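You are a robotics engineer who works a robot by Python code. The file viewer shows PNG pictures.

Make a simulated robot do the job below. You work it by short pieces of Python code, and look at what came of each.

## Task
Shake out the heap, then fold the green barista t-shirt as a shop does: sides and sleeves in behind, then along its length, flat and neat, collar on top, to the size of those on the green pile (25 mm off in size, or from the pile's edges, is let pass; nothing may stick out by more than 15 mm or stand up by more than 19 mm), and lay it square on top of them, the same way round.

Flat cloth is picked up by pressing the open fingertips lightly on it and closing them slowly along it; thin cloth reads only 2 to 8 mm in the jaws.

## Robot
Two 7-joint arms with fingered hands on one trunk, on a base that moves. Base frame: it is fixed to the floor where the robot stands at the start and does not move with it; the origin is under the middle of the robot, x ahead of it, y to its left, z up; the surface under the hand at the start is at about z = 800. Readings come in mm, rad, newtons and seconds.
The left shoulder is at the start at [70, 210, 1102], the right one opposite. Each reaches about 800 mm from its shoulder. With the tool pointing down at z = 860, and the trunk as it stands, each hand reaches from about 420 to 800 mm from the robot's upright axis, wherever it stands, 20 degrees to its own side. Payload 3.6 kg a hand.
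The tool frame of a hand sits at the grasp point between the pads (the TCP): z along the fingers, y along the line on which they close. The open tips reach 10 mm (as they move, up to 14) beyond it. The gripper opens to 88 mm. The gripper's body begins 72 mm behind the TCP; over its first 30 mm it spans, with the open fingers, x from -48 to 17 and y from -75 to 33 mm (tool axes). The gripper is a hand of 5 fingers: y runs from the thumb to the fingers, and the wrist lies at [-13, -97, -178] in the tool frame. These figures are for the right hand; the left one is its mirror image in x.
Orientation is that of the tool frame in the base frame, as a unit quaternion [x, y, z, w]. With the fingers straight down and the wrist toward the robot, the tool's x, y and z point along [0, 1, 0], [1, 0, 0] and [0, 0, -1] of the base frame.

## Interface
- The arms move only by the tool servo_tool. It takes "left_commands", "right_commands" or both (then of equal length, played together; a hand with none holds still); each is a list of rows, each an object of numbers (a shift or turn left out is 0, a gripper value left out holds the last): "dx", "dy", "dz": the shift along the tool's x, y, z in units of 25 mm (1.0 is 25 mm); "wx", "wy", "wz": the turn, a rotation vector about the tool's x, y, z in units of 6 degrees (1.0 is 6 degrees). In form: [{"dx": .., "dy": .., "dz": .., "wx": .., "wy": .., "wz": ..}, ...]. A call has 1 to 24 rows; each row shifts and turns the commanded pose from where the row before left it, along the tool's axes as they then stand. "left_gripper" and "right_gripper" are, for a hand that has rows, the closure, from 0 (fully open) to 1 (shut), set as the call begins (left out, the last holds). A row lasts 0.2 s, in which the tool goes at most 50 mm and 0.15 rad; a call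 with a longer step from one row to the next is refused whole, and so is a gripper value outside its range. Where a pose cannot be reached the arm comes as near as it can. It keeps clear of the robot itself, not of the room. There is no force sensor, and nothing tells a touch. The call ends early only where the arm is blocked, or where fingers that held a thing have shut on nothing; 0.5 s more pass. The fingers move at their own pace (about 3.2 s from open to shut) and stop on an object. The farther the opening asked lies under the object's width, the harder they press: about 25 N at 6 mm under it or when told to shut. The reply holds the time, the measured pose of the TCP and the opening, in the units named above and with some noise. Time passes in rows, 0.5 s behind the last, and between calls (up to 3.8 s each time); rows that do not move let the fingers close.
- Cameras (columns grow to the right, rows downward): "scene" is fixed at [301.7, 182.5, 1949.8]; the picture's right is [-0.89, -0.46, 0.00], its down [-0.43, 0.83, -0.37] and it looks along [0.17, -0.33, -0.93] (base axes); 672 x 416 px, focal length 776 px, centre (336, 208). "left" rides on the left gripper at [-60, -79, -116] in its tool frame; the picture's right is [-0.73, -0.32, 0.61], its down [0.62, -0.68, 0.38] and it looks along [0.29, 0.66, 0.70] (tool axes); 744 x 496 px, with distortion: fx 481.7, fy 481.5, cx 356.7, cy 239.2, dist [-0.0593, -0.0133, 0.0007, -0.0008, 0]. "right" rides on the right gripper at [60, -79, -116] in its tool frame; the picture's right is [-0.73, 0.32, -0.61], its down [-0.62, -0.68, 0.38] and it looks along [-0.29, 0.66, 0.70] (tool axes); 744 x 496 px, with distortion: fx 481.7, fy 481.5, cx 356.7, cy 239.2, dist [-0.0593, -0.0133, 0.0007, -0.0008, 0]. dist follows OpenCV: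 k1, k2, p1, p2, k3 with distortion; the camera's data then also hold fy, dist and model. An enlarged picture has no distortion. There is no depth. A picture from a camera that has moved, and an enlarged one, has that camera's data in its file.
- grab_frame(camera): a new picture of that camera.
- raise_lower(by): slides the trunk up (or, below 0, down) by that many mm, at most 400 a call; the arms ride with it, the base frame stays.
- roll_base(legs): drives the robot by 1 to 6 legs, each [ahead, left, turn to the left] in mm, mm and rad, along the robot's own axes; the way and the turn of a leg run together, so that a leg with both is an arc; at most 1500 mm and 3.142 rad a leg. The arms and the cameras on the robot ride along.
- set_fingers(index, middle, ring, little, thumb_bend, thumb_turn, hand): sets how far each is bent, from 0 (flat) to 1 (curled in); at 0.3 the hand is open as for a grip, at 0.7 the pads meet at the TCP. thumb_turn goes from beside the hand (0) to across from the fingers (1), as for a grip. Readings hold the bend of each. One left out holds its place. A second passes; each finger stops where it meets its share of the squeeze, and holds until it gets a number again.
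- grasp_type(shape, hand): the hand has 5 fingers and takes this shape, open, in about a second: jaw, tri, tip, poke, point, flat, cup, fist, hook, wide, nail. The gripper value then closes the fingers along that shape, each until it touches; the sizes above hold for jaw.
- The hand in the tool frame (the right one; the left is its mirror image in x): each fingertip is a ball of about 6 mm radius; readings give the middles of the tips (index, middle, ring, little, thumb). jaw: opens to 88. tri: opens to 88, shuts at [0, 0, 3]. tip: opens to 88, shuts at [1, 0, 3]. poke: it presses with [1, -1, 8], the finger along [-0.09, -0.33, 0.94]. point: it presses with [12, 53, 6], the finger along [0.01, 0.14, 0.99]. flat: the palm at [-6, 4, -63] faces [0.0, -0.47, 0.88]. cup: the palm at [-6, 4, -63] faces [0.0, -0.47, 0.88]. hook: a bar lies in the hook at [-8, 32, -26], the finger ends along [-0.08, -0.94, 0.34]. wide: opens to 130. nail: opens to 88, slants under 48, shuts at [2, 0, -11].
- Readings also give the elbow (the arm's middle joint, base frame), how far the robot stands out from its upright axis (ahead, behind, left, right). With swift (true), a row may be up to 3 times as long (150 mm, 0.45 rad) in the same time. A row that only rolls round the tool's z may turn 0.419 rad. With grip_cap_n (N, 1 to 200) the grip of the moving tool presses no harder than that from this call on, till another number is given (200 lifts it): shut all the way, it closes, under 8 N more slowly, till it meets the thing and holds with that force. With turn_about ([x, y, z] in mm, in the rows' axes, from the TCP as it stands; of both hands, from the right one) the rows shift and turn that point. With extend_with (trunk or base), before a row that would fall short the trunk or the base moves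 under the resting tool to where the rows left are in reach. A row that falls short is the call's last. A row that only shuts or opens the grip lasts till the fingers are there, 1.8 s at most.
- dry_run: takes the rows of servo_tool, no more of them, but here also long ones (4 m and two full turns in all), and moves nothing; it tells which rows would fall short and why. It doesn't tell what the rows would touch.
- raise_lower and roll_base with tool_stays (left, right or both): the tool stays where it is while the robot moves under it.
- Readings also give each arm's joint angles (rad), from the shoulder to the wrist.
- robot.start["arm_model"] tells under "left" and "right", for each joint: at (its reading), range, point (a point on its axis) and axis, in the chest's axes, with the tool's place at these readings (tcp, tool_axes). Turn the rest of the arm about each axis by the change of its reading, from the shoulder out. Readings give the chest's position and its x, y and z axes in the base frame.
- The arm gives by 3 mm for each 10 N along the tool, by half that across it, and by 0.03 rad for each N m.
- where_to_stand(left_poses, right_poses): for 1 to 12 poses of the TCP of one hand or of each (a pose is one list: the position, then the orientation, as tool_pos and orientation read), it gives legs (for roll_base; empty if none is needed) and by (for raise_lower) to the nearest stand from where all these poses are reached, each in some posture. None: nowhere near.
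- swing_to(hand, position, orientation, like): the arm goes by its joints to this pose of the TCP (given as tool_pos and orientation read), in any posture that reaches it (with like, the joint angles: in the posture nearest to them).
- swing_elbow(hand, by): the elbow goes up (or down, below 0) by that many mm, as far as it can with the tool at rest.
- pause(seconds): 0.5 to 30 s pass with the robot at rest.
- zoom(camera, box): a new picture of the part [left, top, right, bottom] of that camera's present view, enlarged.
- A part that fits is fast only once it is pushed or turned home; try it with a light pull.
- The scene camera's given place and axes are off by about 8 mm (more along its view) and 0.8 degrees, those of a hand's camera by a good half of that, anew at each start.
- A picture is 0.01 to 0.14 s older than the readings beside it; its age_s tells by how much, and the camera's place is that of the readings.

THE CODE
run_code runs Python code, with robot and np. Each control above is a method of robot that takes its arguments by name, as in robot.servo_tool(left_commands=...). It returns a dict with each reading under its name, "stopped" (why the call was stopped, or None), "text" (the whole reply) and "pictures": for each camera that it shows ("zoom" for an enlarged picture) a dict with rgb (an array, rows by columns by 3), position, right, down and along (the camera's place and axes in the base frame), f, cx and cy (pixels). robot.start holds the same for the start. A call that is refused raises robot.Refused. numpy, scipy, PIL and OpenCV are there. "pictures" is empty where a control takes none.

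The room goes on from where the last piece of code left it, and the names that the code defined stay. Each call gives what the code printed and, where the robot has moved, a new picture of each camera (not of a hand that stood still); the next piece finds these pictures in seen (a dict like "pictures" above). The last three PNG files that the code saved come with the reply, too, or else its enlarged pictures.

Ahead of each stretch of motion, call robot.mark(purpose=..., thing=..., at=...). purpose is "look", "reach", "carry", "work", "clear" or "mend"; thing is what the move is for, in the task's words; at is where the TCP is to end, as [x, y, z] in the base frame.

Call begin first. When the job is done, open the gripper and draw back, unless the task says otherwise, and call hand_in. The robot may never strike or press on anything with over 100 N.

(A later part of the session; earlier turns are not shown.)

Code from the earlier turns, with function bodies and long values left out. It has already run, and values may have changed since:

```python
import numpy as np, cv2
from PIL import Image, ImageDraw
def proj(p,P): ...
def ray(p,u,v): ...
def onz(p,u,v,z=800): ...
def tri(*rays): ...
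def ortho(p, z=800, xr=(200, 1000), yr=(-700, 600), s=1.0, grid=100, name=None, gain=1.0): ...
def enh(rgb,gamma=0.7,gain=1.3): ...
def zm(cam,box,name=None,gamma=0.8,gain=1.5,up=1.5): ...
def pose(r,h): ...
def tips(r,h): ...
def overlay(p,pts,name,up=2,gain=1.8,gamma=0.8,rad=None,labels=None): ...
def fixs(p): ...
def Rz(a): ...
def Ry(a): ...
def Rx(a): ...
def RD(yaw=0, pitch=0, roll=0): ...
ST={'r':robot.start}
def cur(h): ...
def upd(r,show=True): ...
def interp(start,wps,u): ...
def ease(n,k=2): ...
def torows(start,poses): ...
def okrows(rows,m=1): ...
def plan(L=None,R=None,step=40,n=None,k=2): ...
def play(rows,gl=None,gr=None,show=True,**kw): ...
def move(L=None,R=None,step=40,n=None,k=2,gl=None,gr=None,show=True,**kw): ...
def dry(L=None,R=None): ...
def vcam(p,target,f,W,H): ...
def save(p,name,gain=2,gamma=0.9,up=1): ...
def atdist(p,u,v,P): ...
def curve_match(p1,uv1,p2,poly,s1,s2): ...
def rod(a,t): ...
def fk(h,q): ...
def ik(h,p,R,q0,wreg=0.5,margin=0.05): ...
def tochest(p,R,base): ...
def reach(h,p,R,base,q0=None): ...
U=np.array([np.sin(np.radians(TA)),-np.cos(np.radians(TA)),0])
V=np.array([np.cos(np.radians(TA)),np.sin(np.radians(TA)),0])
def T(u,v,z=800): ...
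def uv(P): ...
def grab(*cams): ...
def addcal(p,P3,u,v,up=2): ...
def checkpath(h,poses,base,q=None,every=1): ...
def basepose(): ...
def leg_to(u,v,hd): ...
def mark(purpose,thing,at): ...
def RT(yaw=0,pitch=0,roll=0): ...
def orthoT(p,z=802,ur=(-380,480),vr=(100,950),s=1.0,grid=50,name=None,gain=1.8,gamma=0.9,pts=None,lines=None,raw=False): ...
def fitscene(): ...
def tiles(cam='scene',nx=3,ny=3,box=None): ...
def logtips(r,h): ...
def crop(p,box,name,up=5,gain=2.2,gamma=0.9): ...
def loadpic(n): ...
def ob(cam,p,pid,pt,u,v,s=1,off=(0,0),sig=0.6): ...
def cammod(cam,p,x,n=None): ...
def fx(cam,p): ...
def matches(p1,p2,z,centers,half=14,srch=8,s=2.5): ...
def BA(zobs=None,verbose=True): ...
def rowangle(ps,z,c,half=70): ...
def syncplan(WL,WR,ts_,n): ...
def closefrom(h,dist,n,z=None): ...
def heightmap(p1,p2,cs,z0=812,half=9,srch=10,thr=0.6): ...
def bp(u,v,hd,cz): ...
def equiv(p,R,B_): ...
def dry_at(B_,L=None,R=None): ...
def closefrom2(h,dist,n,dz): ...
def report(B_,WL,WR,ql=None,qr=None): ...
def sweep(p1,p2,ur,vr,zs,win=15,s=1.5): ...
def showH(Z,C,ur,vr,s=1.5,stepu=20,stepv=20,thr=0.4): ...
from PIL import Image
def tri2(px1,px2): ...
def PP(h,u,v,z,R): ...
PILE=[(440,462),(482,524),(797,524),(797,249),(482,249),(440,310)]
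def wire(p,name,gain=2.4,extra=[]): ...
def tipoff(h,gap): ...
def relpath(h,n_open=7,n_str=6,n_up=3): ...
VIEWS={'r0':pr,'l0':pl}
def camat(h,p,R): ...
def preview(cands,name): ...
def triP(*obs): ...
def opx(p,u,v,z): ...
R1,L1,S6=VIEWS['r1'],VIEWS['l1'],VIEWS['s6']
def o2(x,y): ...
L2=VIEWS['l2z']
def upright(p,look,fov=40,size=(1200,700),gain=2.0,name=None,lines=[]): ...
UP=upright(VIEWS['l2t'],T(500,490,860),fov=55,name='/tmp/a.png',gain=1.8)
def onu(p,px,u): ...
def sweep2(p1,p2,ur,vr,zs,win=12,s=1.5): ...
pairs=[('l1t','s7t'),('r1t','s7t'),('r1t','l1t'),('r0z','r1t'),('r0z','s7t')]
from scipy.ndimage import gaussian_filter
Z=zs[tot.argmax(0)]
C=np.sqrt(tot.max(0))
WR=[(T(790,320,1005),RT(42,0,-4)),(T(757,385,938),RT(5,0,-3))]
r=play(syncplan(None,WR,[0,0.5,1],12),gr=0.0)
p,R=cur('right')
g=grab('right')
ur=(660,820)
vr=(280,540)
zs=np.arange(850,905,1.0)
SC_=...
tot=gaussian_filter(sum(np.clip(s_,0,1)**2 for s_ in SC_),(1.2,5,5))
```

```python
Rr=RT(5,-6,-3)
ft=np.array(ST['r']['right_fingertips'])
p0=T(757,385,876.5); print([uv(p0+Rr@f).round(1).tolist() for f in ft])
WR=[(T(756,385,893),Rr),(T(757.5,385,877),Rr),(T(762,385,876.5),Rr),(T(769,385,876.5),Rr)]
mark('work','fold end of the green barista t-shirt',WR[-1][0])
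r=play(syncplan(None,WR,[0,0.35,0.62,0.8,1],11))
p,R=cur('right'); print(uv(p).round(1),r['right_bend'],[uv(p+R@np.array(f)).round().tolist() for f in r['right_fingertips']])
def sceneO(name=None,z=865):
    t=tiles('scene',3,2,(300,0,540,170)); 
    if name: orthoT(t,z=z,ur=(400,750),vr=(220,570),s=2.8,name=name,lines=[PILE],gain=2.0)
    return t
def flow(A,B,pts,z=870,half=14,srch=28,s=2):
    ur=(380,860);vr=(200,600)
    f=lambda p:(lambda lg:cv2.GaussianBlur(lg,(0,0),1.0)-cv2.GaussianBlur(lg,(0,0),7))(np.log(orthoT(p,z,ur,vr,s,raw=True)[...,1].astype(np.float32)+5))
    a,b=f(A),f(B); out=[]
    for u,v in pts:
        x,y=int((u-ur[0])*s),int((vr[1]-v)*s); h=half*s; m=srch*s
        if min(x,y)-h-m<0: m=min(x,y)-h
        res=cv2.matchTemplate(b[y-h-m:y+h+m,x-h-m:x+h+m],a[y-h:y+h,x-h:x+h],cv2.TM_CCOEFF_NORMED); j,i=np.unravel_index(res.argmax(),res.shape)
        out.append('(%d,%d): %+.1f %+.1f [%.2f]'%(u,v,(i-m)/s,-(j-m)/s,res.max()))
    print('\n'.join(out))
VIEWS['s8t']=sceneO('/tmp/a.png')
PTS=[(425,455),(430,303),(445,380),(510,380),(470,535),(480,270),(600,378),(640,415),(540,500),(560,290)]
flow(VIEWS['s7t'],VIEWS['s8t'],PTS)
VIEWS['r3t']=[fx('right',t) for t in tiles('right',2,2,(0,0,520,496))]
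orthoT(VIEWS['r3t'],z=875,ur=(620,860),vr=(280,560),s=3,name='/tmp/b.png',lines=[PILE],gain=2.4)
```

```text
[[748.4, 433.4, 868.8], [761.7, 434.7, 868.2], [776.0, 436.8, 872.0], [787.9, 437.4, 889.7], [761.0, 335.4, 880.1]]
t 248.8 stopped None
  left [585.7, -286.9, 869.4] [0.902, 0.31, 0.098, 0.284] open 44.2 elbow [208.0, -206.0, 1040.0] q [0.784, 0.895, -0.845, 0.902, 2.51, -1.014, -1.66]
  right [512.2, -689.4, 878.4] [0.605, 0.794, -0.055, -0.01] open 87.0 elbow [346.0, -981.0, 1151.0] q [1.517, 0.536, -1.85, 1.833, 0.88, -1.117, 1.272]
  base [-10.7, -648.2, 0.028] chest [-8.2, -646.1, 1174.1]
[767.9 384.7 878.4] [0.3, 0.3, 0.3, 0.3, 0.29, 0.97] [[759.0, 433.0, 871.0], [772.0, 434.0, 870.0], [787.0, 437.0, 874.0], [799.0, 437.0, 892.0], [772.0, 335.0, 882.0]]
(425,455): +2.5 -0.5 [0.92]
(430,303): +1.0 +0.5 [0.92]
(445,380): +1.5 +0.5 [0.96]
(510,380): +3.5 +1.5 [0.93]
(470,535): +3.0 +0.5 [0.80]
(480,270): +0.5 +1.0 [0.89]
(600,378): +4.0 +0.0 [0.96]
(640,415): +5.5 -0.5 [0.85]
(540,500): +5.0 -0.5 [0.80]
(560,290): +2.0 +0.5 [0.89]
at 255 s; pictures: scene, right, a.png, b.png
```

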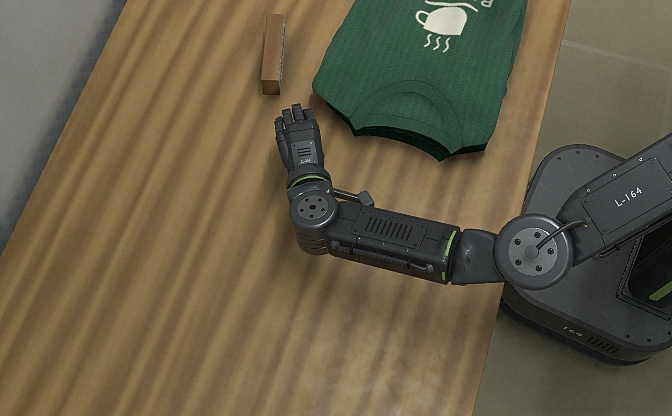

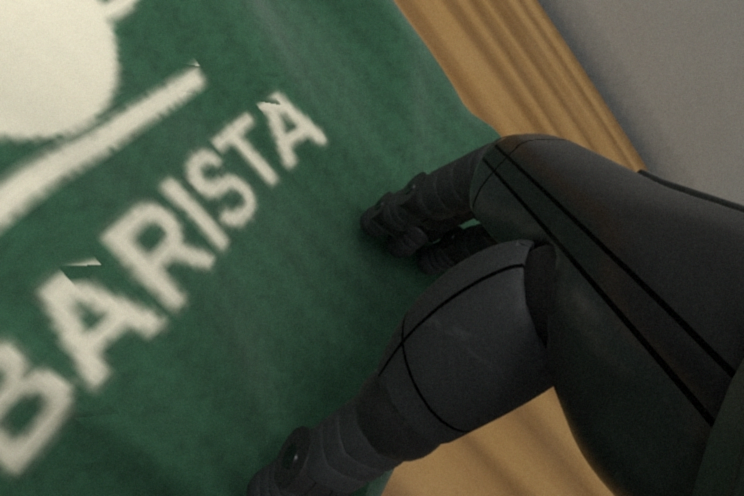

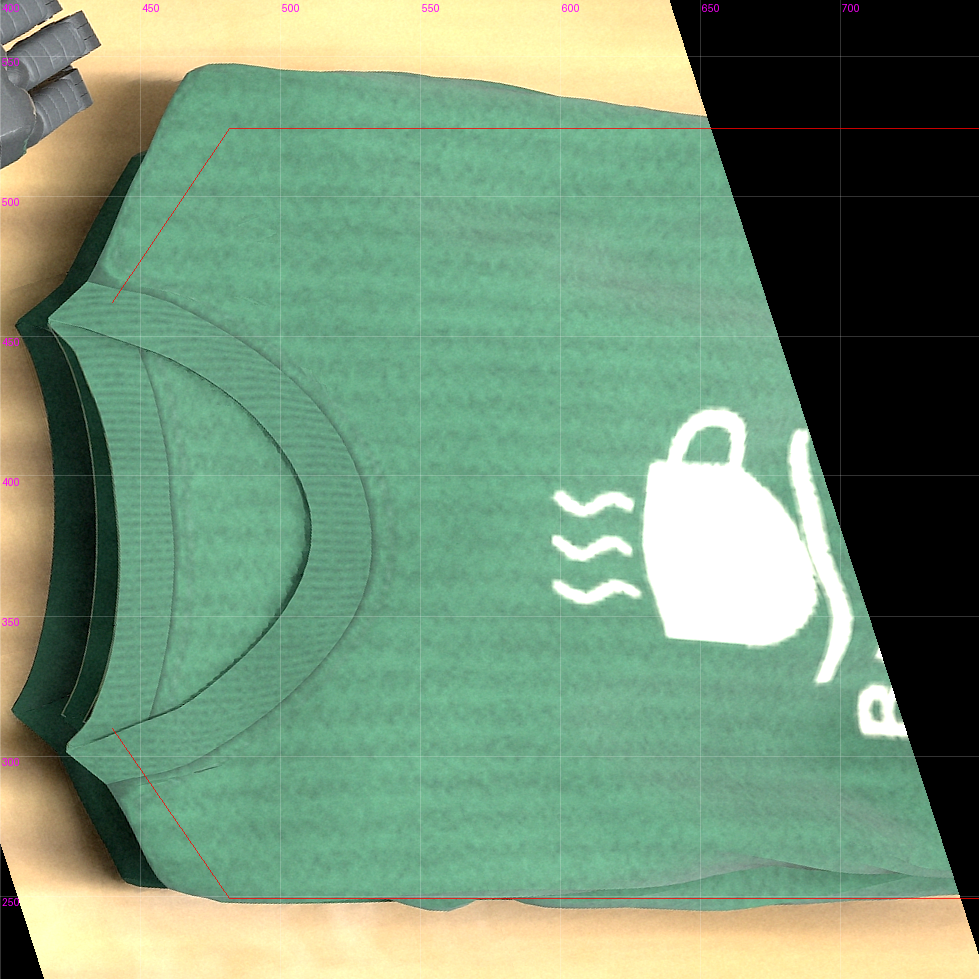

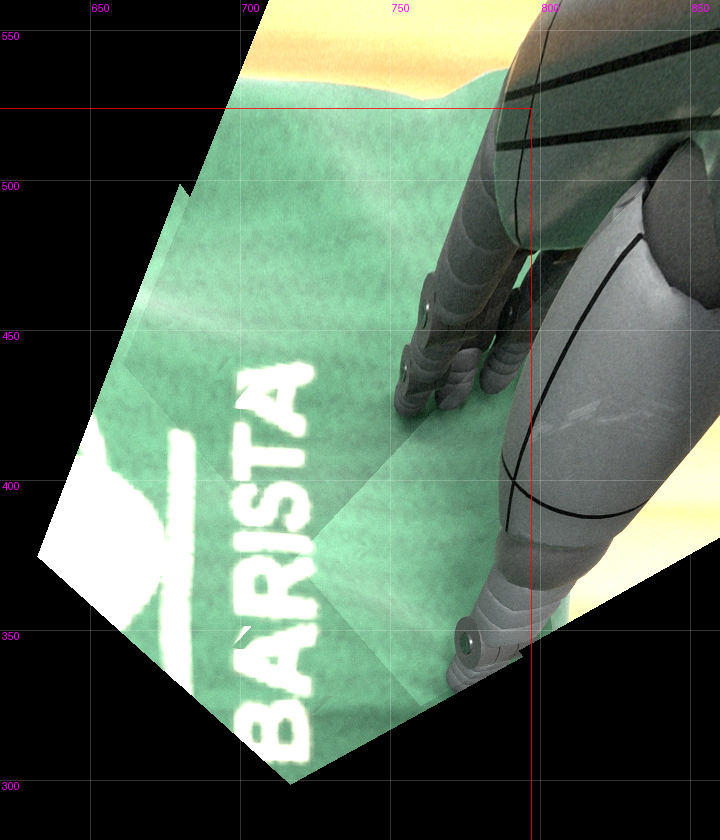

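```python
p,R=cur('right')
mark('work','fold end of the green barista t-shirt',p+14*U)
r=move(R=[(p+14*U,R)],n=5)
p,R=cur('right'); print(uv(p).round(1),r['right_bend'])
VIEWS['s9t']=sceneO('/tmp/a.png')
flow(VIEWS['s7t'],VIEWS['s9t'],PTS+[(558,247)])
VIEWS['r4t']=[fx('right',t) for t in tiles('right',2,2,(0,0,520,496))]
orthoT(VIEWS['r4t'],z=875,ur=(620,860),vr=(280,560),s=3,name='/tmp/b.png',lines=[PILE],gain=2.4)
```

```text
t 257.6 stopped None
  left [585.4, -286.7, 869.6] [0.902, 0.31, 0.098, 0.284] open 44.2 elbow [208.0, -206.0, 1040.0] q [0.784, 0.895, -0.845, 0.902, 2.51, -1.014, -1.66]
  right [514.6, -702.2, 878.9] [0.604, 0.795, -0.055, -0.01] open 86.5 elbow [341.0, -991.0, 1152.0] q [1.518, 0.572, -1.85, 1.841, 0.883, -1.101, 1.244]
  base [-10.7, -648.2, 0.028] chest [-8.5, -646.0, 1174.1]
[780.9 384.8 878.9] [0.3, 0.3, 0.3, 0.3, 0.29, 0.97]
(425,455): +14.5 +2.5 [0.85]
(430,303): +8.5 +7.0 [0.85]
(445,380): +9.5 +17.5 [0.88]
(510,380): +14.0 +7.0 [0.93]
(470,535): +14.5 +1.0 [0.70]
(480,270): +5.0 +6.5 [0.84]
(600,378): +12.5 -15.0 [0.94]
(640,415): +18.0 +0.0 [0.76]
(540,500): +17.0 +0.0 [0.52]
(560,290): +6.5 +2.5 [0.72]
(558,247): +2.0 +0.5 [0.79]
at 260 s; pictures: scene, right, a.png, b.png
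```

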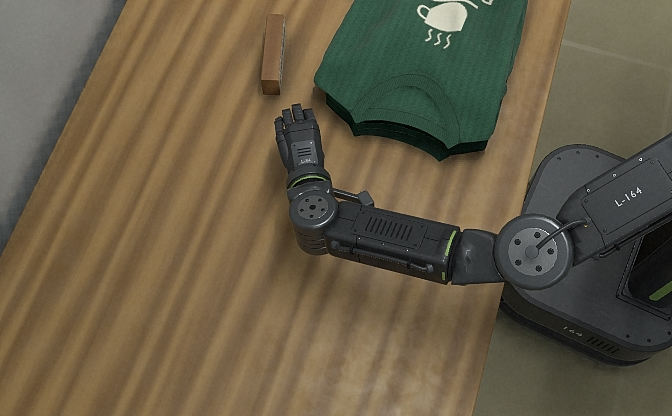

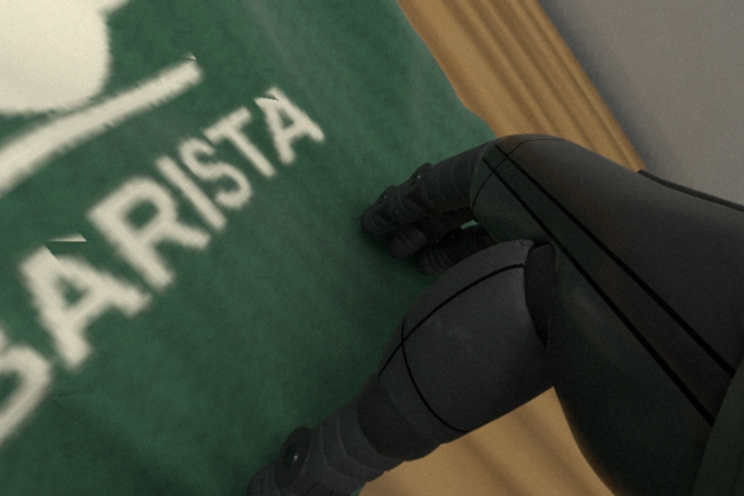

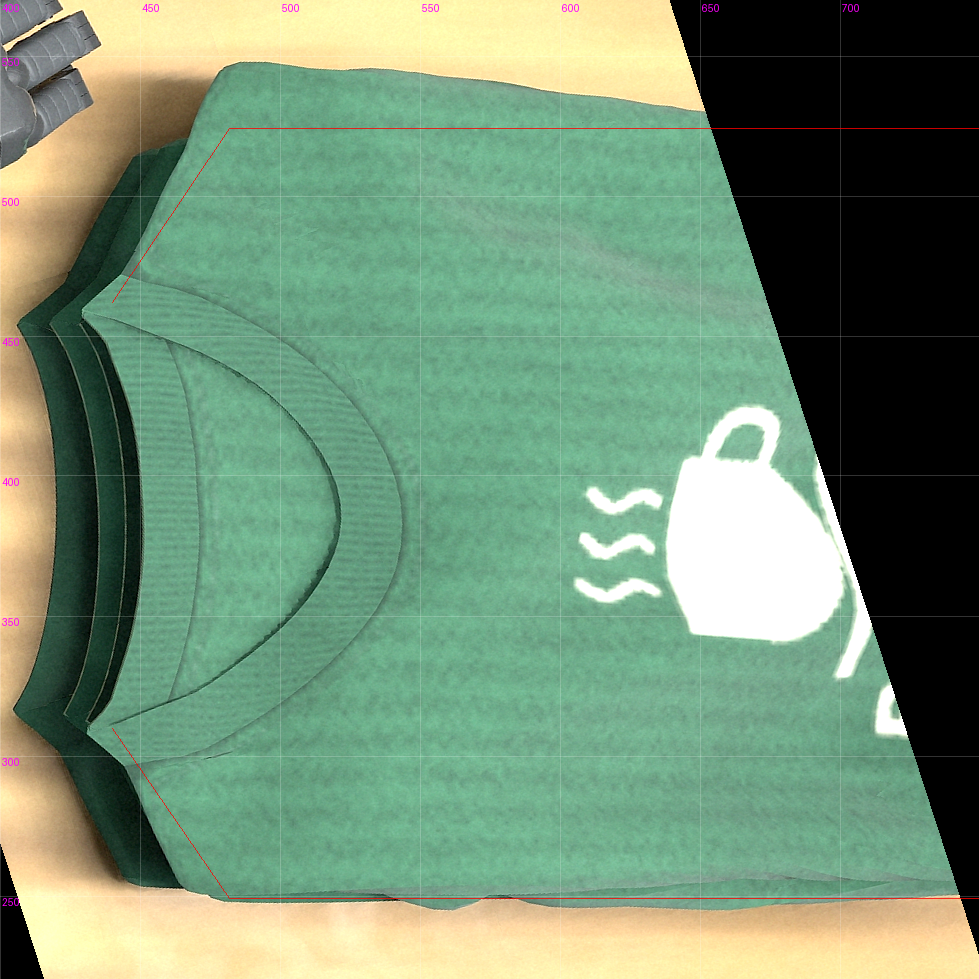

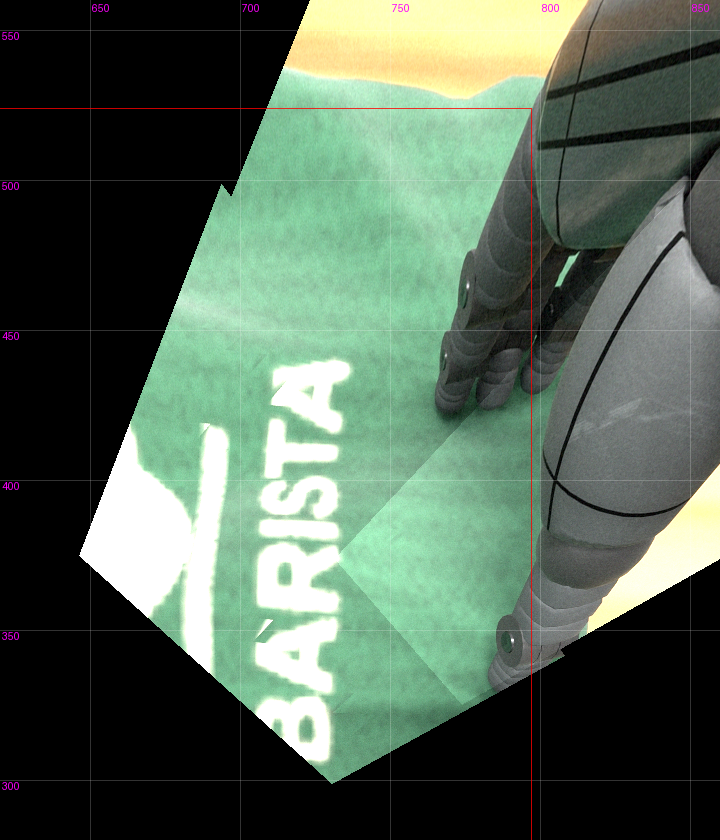

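```python
p,R=cur('right'); print(uv(p).round(1))
WR=[(p+[0,0,32]+2*U,R),(T(862,362,1005),RT(12,-6,-3))]
report(basepose(),[cur('left')],WR)
mark('clear','fold end of the green barista t-shirt',WR[-1][0])
r=play(syncplan(None,WR,[0,0.33,1],9))
VIEWS['r5t']=[fx('right',t) for t in tiles('right',2,2,(0,0,520,496))]
print(uv(VIEWS['r5t'][0]['position']).round())
orthoT(VIEWS['r5t'],z=872,ur=(560,860),vr=(230,570),s=2.8,name='/tmp/b.png',lines=[PILE],gain=2.4)
VIEWS['s10t']=sceneO('/tmp/a.png')
flow(VIEWS['s9t'],VIEWS['s10t'],PTS+[(558,247)],srch=10)
```

```text
[780.9 384.8 878.9]
[ 636. -123.] -8 1174.1 
   L 0(0.87,0.86,-1.04;z1040) 
   R 0(0.58,1.85,-1.13;z1169) 0(0.88,1.99,-1.15;z1208)
t 263.2 stopped None
  left [586.0, -287.4, 869.5] [0.902, 0.31, 0.098, 0.284] open 44.2 elbow [208.0, -205.0, 1040.0] q [0.785, 0.899, -0.852, 0.904, 2.517, -1.012, -1.662]
  right [507.0, -789.6, 1002.9] [0.562, 0.825, -0.062, -0.01] open 85.5 elbow [283.0, -1071.0, 1209.0] q [1.759, 0.894, -1.738, 2.007, 1.239, -1.161, 0.841]
  base [-10.6, -648.2, 0.028] chest [-7.4, -647.3, 1173.7]
[ 814.  285. 1126.]
(425,455): +0.0 +0.0 [0.98]
(430,303): +0.0 +0.0 [0.99]
(445,380): +0.0 +0.0 [0.99]
(510,380): -0.5 -0.5 [0.96]
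(470,535): -1.0 +0.0 [0.96]
(480,270): -0.5 -0.5 [0.91]
(600,378): -1.0 +0.0 [0.98]
(640,415): -1.5 -0.5 [0.98]
(540,500): -1.0 +0.5 [0.84]
(560,290): -1.0 -0.5 [0.92]
(558,247): -0.5 +0.0 [0.94]
at 263 s; pictures: scene, right, b.png, a.png
```

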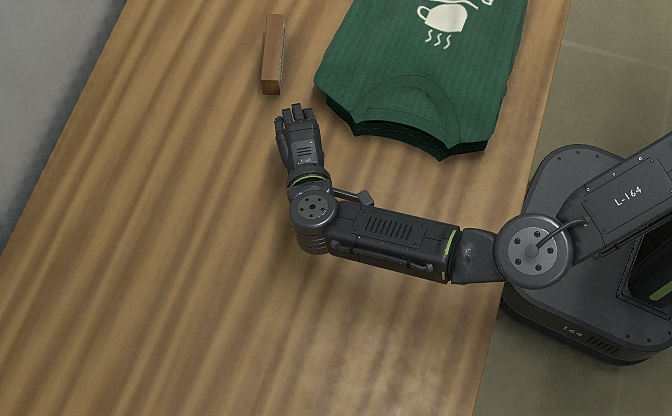

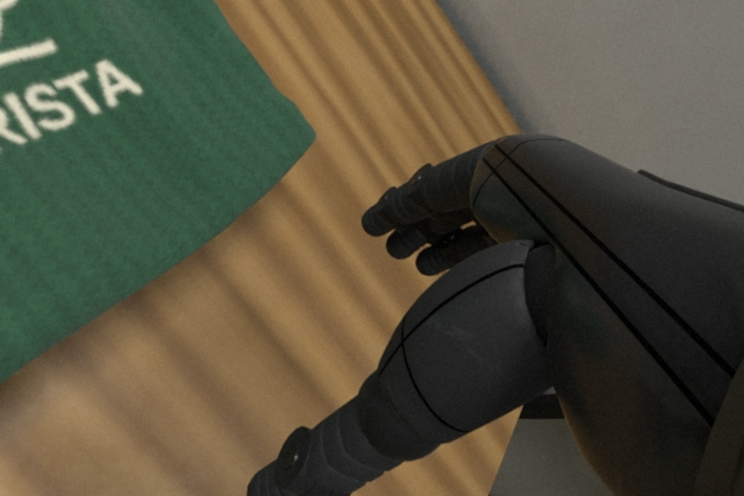

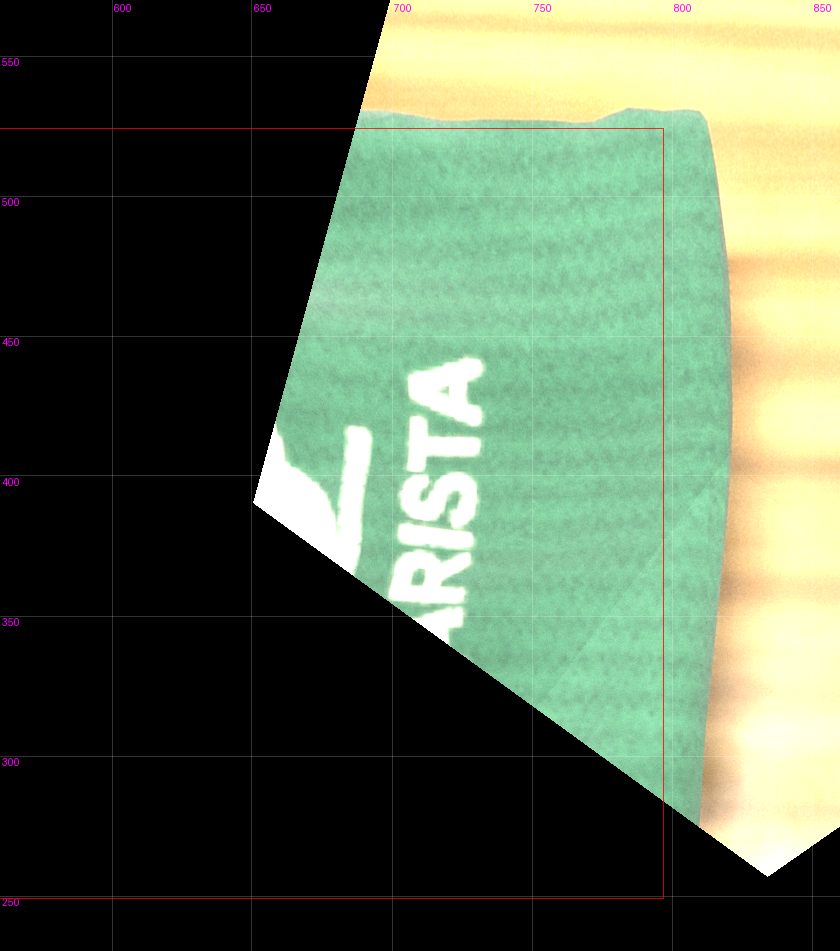

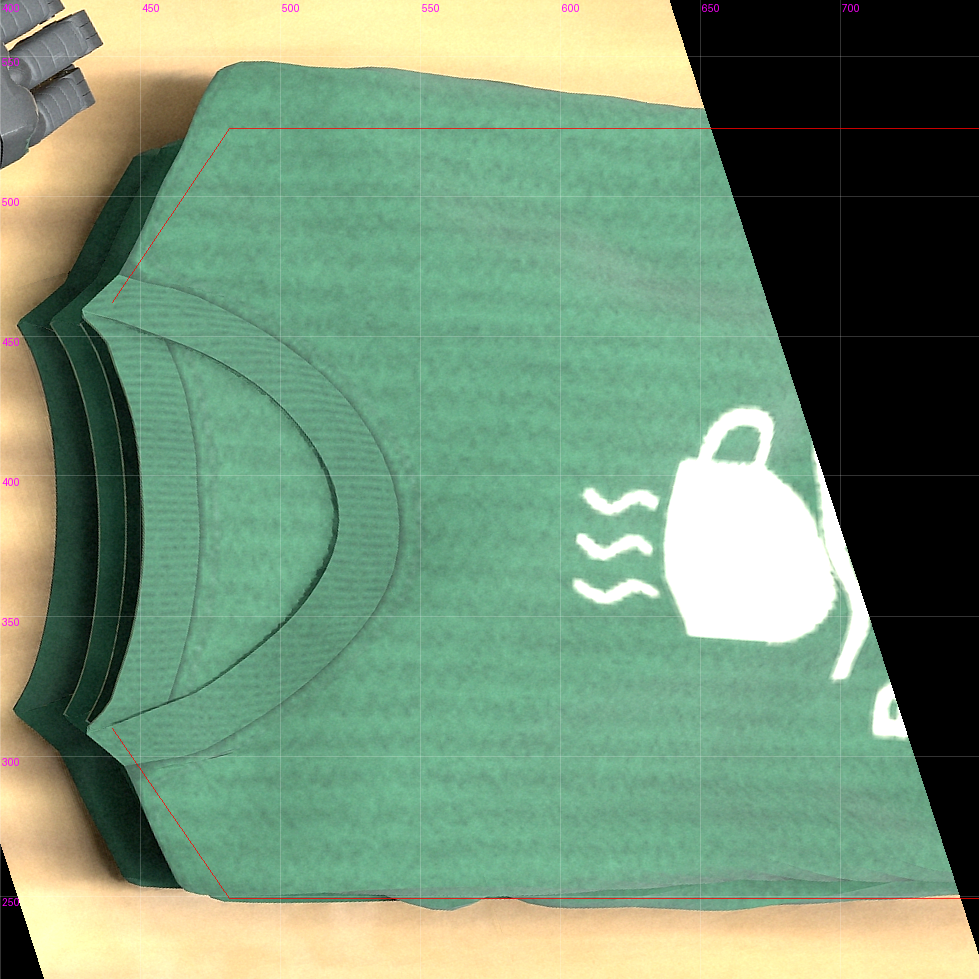

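```python
print(ST['r']['left_fingertips'],ST['r']['right_fingertips'])
def tipsat(h,p,R,gap):
    g=gap/2; sx=-1 if h=='left' else 1
    F=np.array([[5*sx,6+g,3],[-9*sx,6+g,3],[-23*sx,6+g,0],[-36*sx,7+g,-13],[0,-7-g,2]])
    return [uv(p+R@f).round().tolist() for f in F]
for o in [(-86,0,8),(-84,0,14),(-82,0,18)]:
    W_=[(T(450,562,892),RT(-75,16,8)),(T(522,566,872),RT(*o)),(T(525,564,852),RT(*o)),(T(525,533,861),RT(*o))]
    print(o,tipsat('left',*W_[2],57))
    WR=[(T(850,425,930),RT(0,0,-2)),(T(838,428,864),RT(-3,0,0)),(T(812,428,864),RT(-3,0,0))]
    for B_ in (basepose(),bp(636,-70,-8.4,1174),bp(600,-70,-8.4,1140)): report(B_,W_,WR)
print(tipsat('right',*WR[1],66))
L2f=VIEWS['l2']
for px in [(388,352),(422,332),(440,232)]: print(uv(onz(L2f,*px,800)).round())
```

```text
[[-5.2, 27.5, 3.1], [8.4, 28.8, 3.3], [22.6, 28.4, -0.1], [35.4, 29.9, -10.2], [0.6, -29.4, 1.8]] [[5.1, 48.6, 1.6], [-9.8, 50.1, 4.2], [-23.4, 50.1, 0.5], [-36.3, 47.9, -16.4], [0.4, -49.9, 1.6]]
(-86, 0, 8) [[560.0, 562.0, 848.0], [559.0, 576.0, 850.0], [558.0, 589.0, 855.0], [558.0, 600.0, 870.0], [490.0, 562.0, 850.0]]
[ 637. -123.] -8 1173.7 
   L 0(0.74,0.85,-1.02;z1079) 0(0.47,0.64,-1.13;z1097) 0(0.44,0.60,-1.10;z1088) 0(0.62,0.97,-1.03;z1088) 
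   R 0(0.72,1.79,-1.06;z1167) 0(0.65,1.70,-0.99;z1130) 0(0.59,1.70,-1.04;z1128)
[636. -70.] -8 1174 
   L 0(0.94,1.25,-0.89;z1075) 0(0.70,1.15,-1.03;z1085) 0(0.68,1.12,-1.00;z1076) 0(0.79,1.34,-0.96;z1081) 
   R 0(0.83,2.02,-1.14;z1166) 0(0.76,1.93,-1.08;z1129) 0(0.69,1.93,-1.13;z1125)
[600. -70.] -8 1140 
   L 0(0.93,1.35,-0.87;z1051) 0(0.66,1.19,-1.05;z1064) 0(0.65,1.18,-1.02;z1055) 0(0.74,1.38,-0.99;z1059) 
   R 0(0.93,2.03,-1.12;z1150) 0(0.87,1.97,-1.05;z1118) 0(0.81,1.98,-1.10;z1115)
(-84, 0, 14) [[560.0, 564.0, 848.0], [558.0, 577.0, 851.0], [557.0, 590.0, 858.0], [557.0, 599.0, 873.0], [490.0, 561.0, 850.0]]
[ 637. -123.] -8 1173.7 
   L 0(0.74,0.85,-1.02;z1079) 0(0.58,0.89,-0.97;z1091) 0(0.56,0.86,-0.94;z1082) 0(0.69,1.13,-0.88;z1086) 
   R 0(0.72,1.79,-1.06;z1167) 0(0.65,1.70,-0.99;z1130) 0(0.59,1.70,-1.04;z1128)
[636. -70.] -8 1174 
   L 0(0.94,1.25,-0.89;z1075) 0(0.76,1.29,-0.91;z1083) 0(0.75,1.26,-0.87;z1074) 0(0.84,1.46,-0.84;z1080) 
   R 0(0.83,2.02,-1.14;z1166) 0(0.76,1.93,-1.08;z1129) 0(0.69,1.93,-1.13;z1125)
[600. -70.] -8 1140 
   L 0(0.93,1.35,-0.87;z1051) 0(0.72,1.33,-0.94;z1061) 0(0.70,1.31,-0.91;z1052) 0(0.79,1.50,-0.89;z1057) 
   R 0(0.93,2.03,-1.12;z1150) 0(0.87,1.97,-1.05;z1118) 0(0.81,1.98,-1.10;z1115)
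(-82, 0, 18) [[560.0, 565.0, 848.0], [558.0, 578.0, 852.0], [556.0, 590.0, 859.0], [556.0, 599.0, 875.0], [490.0, 560.0, 850.0]]
[ 637. -123.] -8 1173.7 
   L 0(0.74,0.85,-1.02;z1079) 0(0.64,1.02,-0.86;z1089) 0(0.62,0.99,-0.83;z1079) 0(0.74,1.23,-0.79;z1085) 
   R 0(0.72,1.79,-1.06;z1167) 0(0.65,1.70,-0.99;z1130) 0(0.59,1.70,-1.04;z1128)
[636. -70.] -8 1174 
   L 0(0.94,1.25,-0.89;z1075) 0(0.80,1.37,-0.83;z1080) 0(0.78,1.35,-0.79;z1071) 0(0.87,1.54,-0.78;z1077) 
   R 0(0.83,2.02,-1.14;z1166) 0(0.76,1.93,-1.08;z1129) 0(0.69,1.93,-1.13;z1125)
[600. -70.] -8 1140 
   L 0(0.93,1.35,-0.87;z1051) 0(0.75,1.41,-0.88;z1058) 0(0.73,1.40,-0.84;z1049) 0(0.82,1.58,-0.84;z1054) 
   R 0(0.93,2.03,-1.12;z1150) 0(0.87,1.97,-1.05;z1118) 0(0.81,1.98,-1.10;z1115)
[[835.0, 467.0, 861.0], [849.0, 466.0, 861.0], [863.0, 466.0, 864.0], [876.0, 466.0, 877.0], [836.0, 388.0, 862.0]]
[468. 631. 800.]
[475. 605. 800.]
[600. 642. 800.]
at 263 s; pictures: none, as the robot has not moved
```

```python
RLp=RT(-85,0,10); RRp=RT(-3,0,0)
WL=[(T(432,556,900),RT(-72,20,6)),(T(508,566,886),RT(-83,3,10)),(T(527,564,853),RLp)]
WR=[(T(856,398,960),RT(6,-3,-2)),(T(844,424,898),RT(-2,0,0)),(T(836,428,864),RRp)]
rows=syncplan(WL,WR,[0,0.33,0.72,1],14)
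print(robot.dry_run(left_commands=rows['left'],right_commands=rows['right'])['text'][:200])
mark('reach','edges of the folded green barista t-shirt',WL[-1][0])
r=play(rows,gl=0.35,gr=0.25)
for h in ['left','right']:
    p,R=cur(h); print(h,uv(p).round(1),[uv(p+R@np.array(f)).round().tolist() for f in r[h+'_fingertips']])
```

```text
every row is in reach
left fingertips at the last pose, as now bent (base frame): [[651.0, -450.0, 850.0], [664.0, -446.0, 852.0], [677.0, -443.0, 858.0], [687.0, -442.0, 870.0], [641.0, -393.0, 852.0
t 266.7 stopped None
  left [648.1, -421.1, 853.4] [0.987, 0.134, 0.086, -0.012] open 55.0 elbow [315.0, -299.0, 1084.0] q [1.227, 0.527, -1.307, 0.791, 1.878, -1.028, -1.349]
  right [566.0, -749.5, 864.0] [0.659, 0.752, -0.001, -0.002] open 66.5 elbow [327.0, -1014.0, 1136.0] q [1.464, 0.658, -1.834, 1.738, 0.771, -0.991, 1.304]
  base [-10.6, -648.2, 0.028] chest [-6.6, -647.7, 1171.0]
left [527.2 565.1 853.4] [[562.0, 564.0, 849.0], [560.0, 577.0, 852.0], [559.0, 591.0, 858.0], [557.0, 601.0, 870.0], [493.0, 563.0, 851.0]]
right [836.4 427.3 864. ] [[833.0, 467.0, 860.0], [849.0, 466.0, 860.0], [862.0, 466.0, 863.0], [873.0, 463.0, 875.0], [834.0, 387.0, 861.0]]
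at 267 s; pictures: scene, right, left
```

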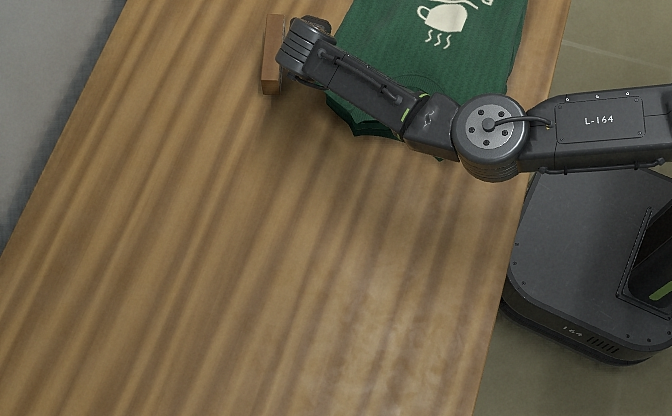

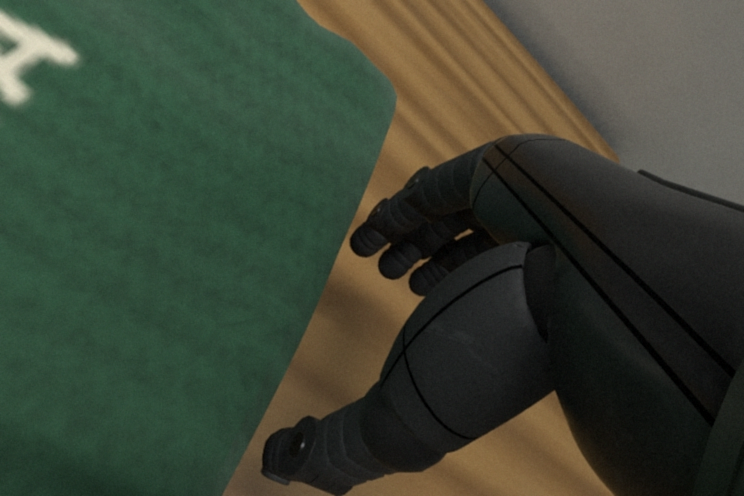

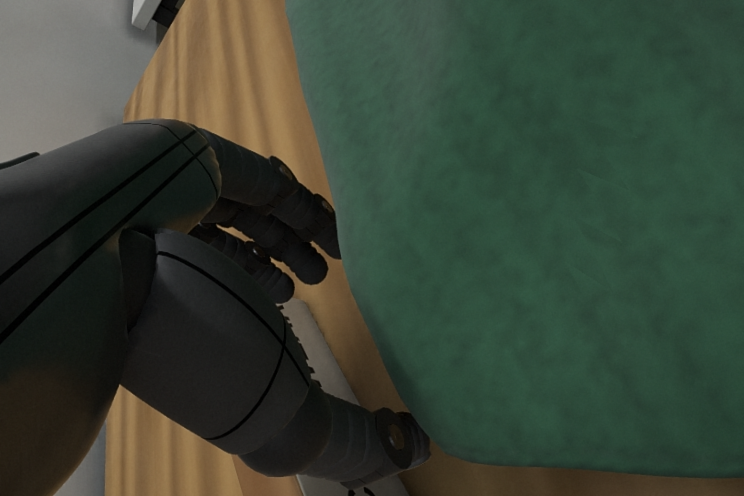

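```python
pl_,Rl=cur('left'); pr_,Rr=cur('right')
WL=[(pl_-12*V+[0,0,1],Rl),(pl_-32*V+[0,0,9],Rl)]
WR=[(pr_-9*U,Rr),(pr_-24*U+[0,0,2],Rr)]
mark('work','edges of the folded green barista t-shirt',WL[-1][0])
r=play(syncplan(WL,WR,[0,0.37,1],9))
for h in ['left','right']:
    p,R=cur(h); print(h,uv(p).round(1),r[h+'_bend'],[uv(p+R@np.array(f)).round().tolist() for f in r[h+'_fingertips']])
VIEWS['s11t']=sceneO('/tmp/a.png')
flow(VIEWS['s10t'],VIEWS['s11t'],[(435,457),(600,378),(640,415),(558,247),(560,290)],srch=12)
g=grab('left','right')
Image.fromarray(enh(g['left']['rgb'],0.8,2.2)).resize((1116,744),Image.LANCZOS).save('/tmp/b.png')
Image.fromarray(enh(g['right']['rgb'],0.8,2.2)).resize((1116,744),Image.LANCZOS).save('/tmp/c.png')
VIEWS['l3']=fx('left',g['left']); VIEWS['r6']=fx('right',g['right'])
```

```text
t 269.1 stopped None
  left [616.4, -426.7, 862.1] [0.987, 0.134, 0.086, -0.012] open 55.0 elbow [291.0, -260.0, 1085.0] q [1.203, 0.675, -1.328, 1.096, 1.819, -0.969, -1.175]
  right [562.4, -725.4, 865.6] [0.659, 0.752, -0.001, -0.002] open 66.5 elbow [336.0, -999.0, 1133.0] q [1.456, 0.6, -1.817, 1.731, 0.763, -1.035, 1.339]
  base [-10.6, -648.2, 0.028] chest [-6.6, -647.6, 1171.0]
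left [527.3 532.9 862.1] [0.44, 0.45, 0.44, 0.46, 0.46, 1.0] [[562.0, 532.0, 858.0], [560.0, 545.0, 860.0], [559.0, 559.0, 866.0], [557.0, 569.0, 878.0], [492.0, 531.0, 860.0]]
right [812.  427.9 865.6] [0.4, 0.4, 0.4, 0.43, 0.4, 0.99] [[809.0, 467.0, 862.0], [824.0, 467.0, 862.0], [838.0, 467.0, 865.0], [849.0, 463.0, 877.0], [811.0, 388.0, 863.0]]
(435,457): +0.5 +1.0 [0.87]
(600,378): +0.0 -0.5 [0.99]
(640,415): +0.0 -0.5 [0.95]
(558,247): +0.0 +0.0 [0.94]
(560,290): +0.0 +0.0 [0.92]
at 275 s; pictures: scene, right, left, a.png, b.png, c.png
```

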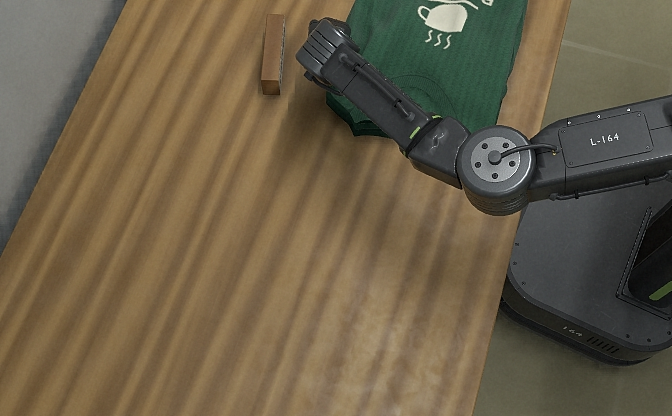

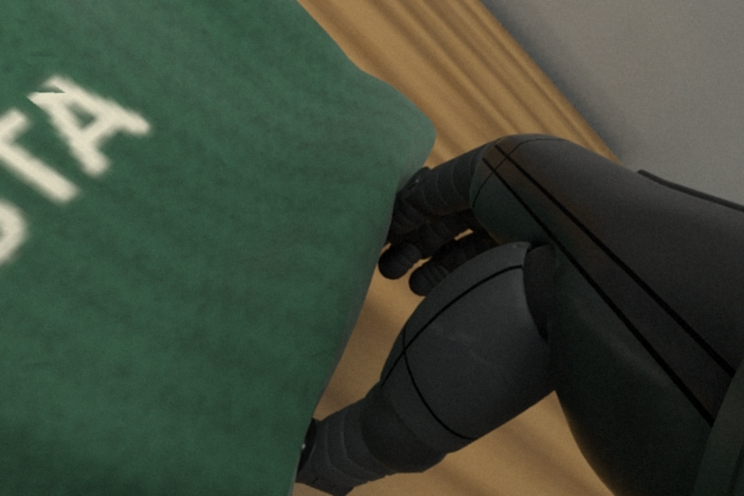

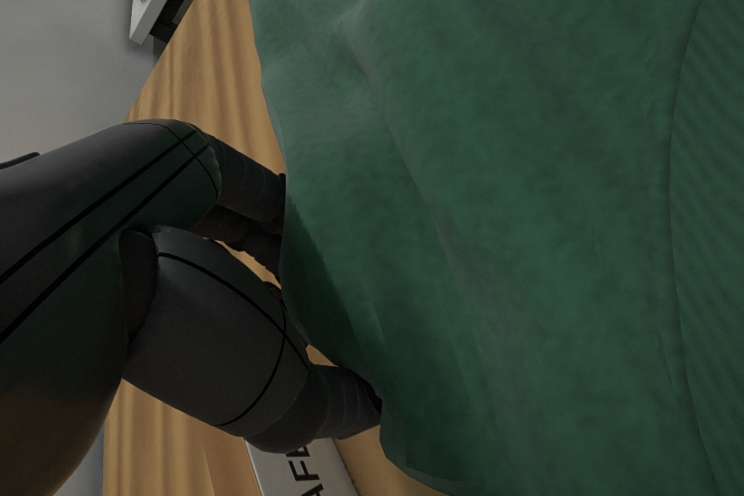

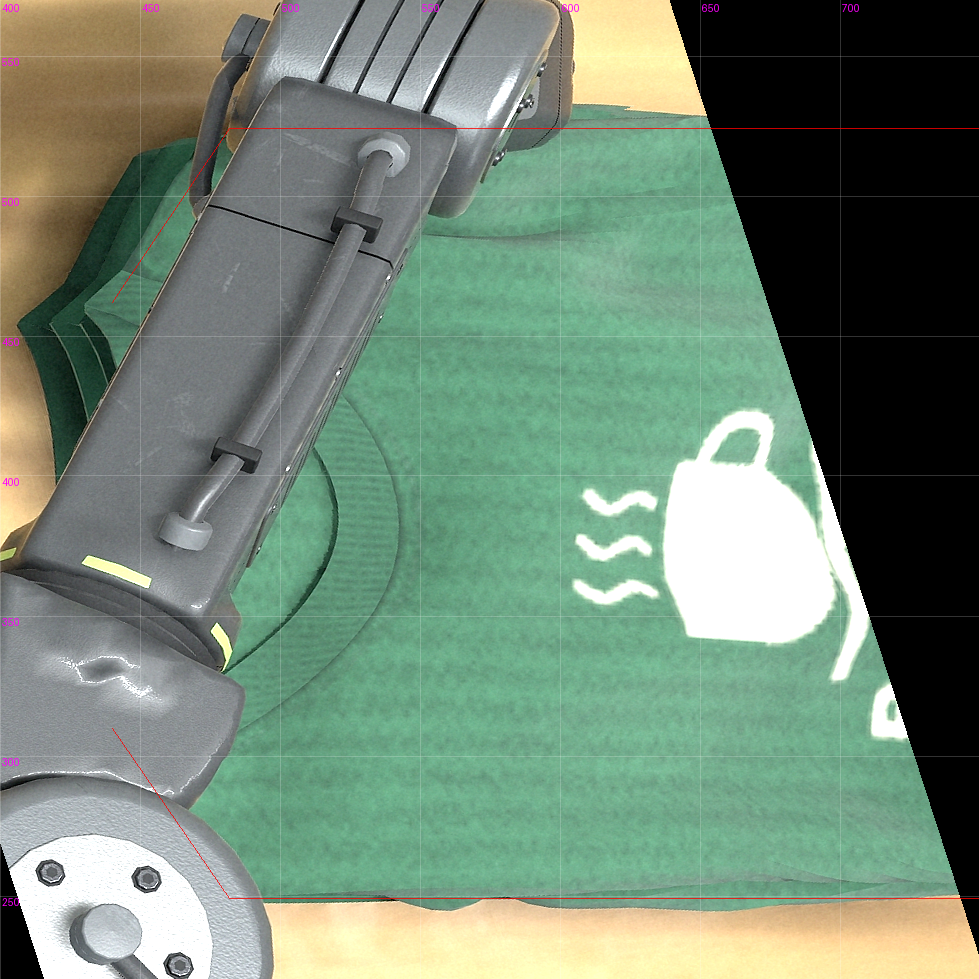

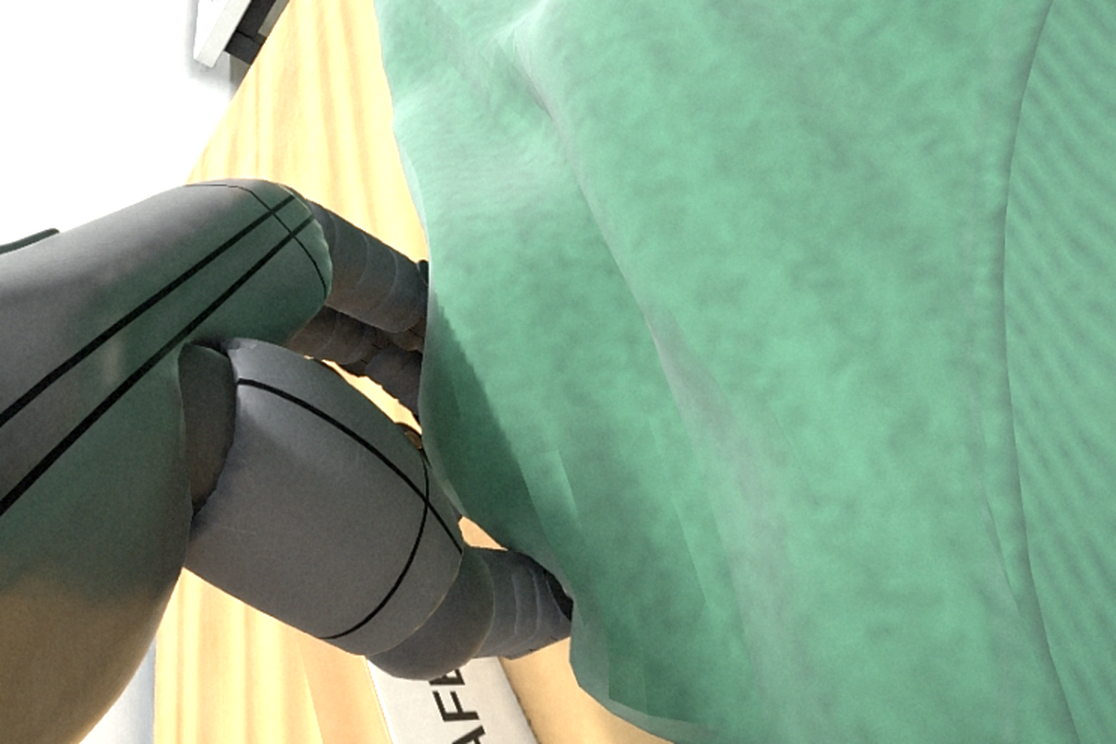

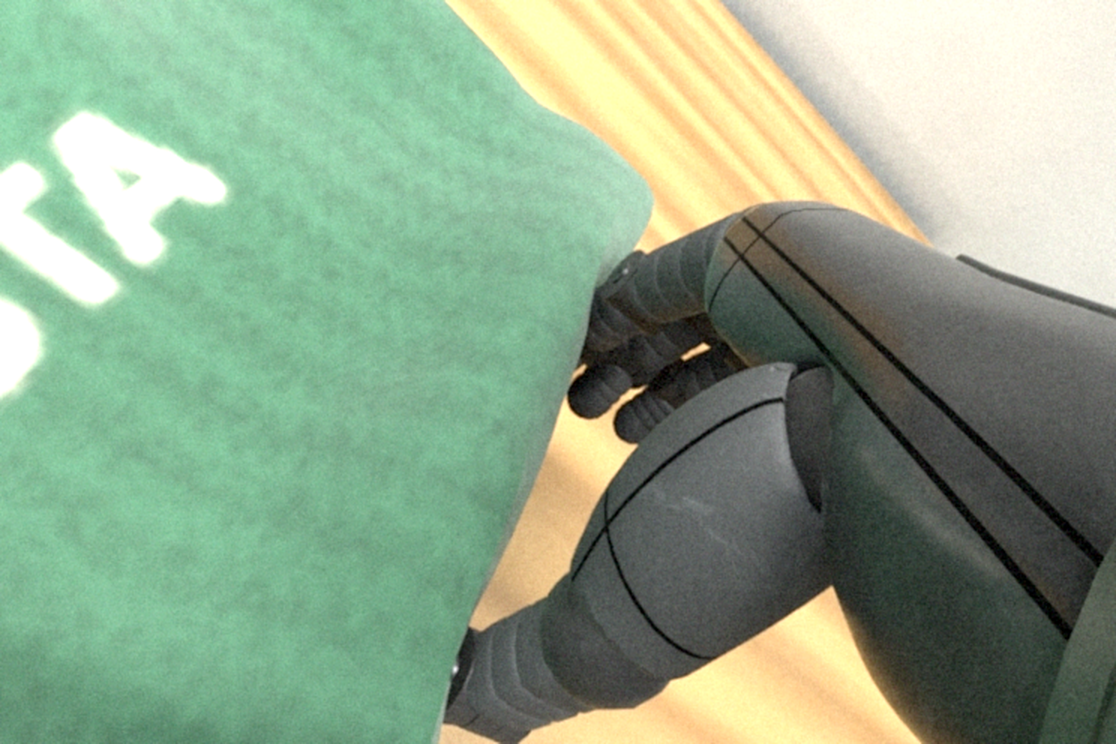

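```python
pl_,Rl=cur('left'); pr_,Rr=cur('right')
WL=[(pl_+24*V,Rl)]; WR=[(pr_+18*U,Rr)]
mark('clear','edges of the folded green barista t-shirt',WL[-1][0])
r=move(L=WL,R=WR,n=6)
g=grab('left','right')
VIEWS['l4']=fx('left',g['left']); VIEWS['r7']=fx('right',g['right'])
VIEWS['s12t']=sceneO('/tmp/a.png')
orthoT(VIEWS['l4'],z=872,ur=(440,700),vr=(420,600),s=4,name='/tmp/b.png',lines=[PILE],gain=2.4)
orthoT(VIEWS['r7'],z=872,ur=(700,880),vr=(340,560),s=3.5,name='/tmp/c.png',lines=[PILE],gain=2.4)
print(uv(VIEWS['l4']['position']).round(),uv(VIEWS['r7']['position']).round())
```

```text
t 277.3 stopped None
  left [640.6, -423.0, 862.1] [0.987, 0.134, 0.086, -0.012] open 54.8 elbow [308.0, -286.0, 1086.0] q [1.222, 0.572, -1.297, 0.89, 1.847, -1.023, -1.285]
  right [565.4, -743.5, 866.0] [0.659, 0.752, 0.0, -0.001] open 66.5 elbow [330.0, -1011.0, 1137.0] q [1.468, 0.644, -1.834, 1.737, 0.773, -1.0, 1.314]
  base [-10.6, -648.2, 0.028] chest [-6.6, -647.7, 1171.7]
[458. 472. 964.] [767. 352. 985.]
at 277 s; pictures: scene, right, left, a.png, b.png, c.png
```

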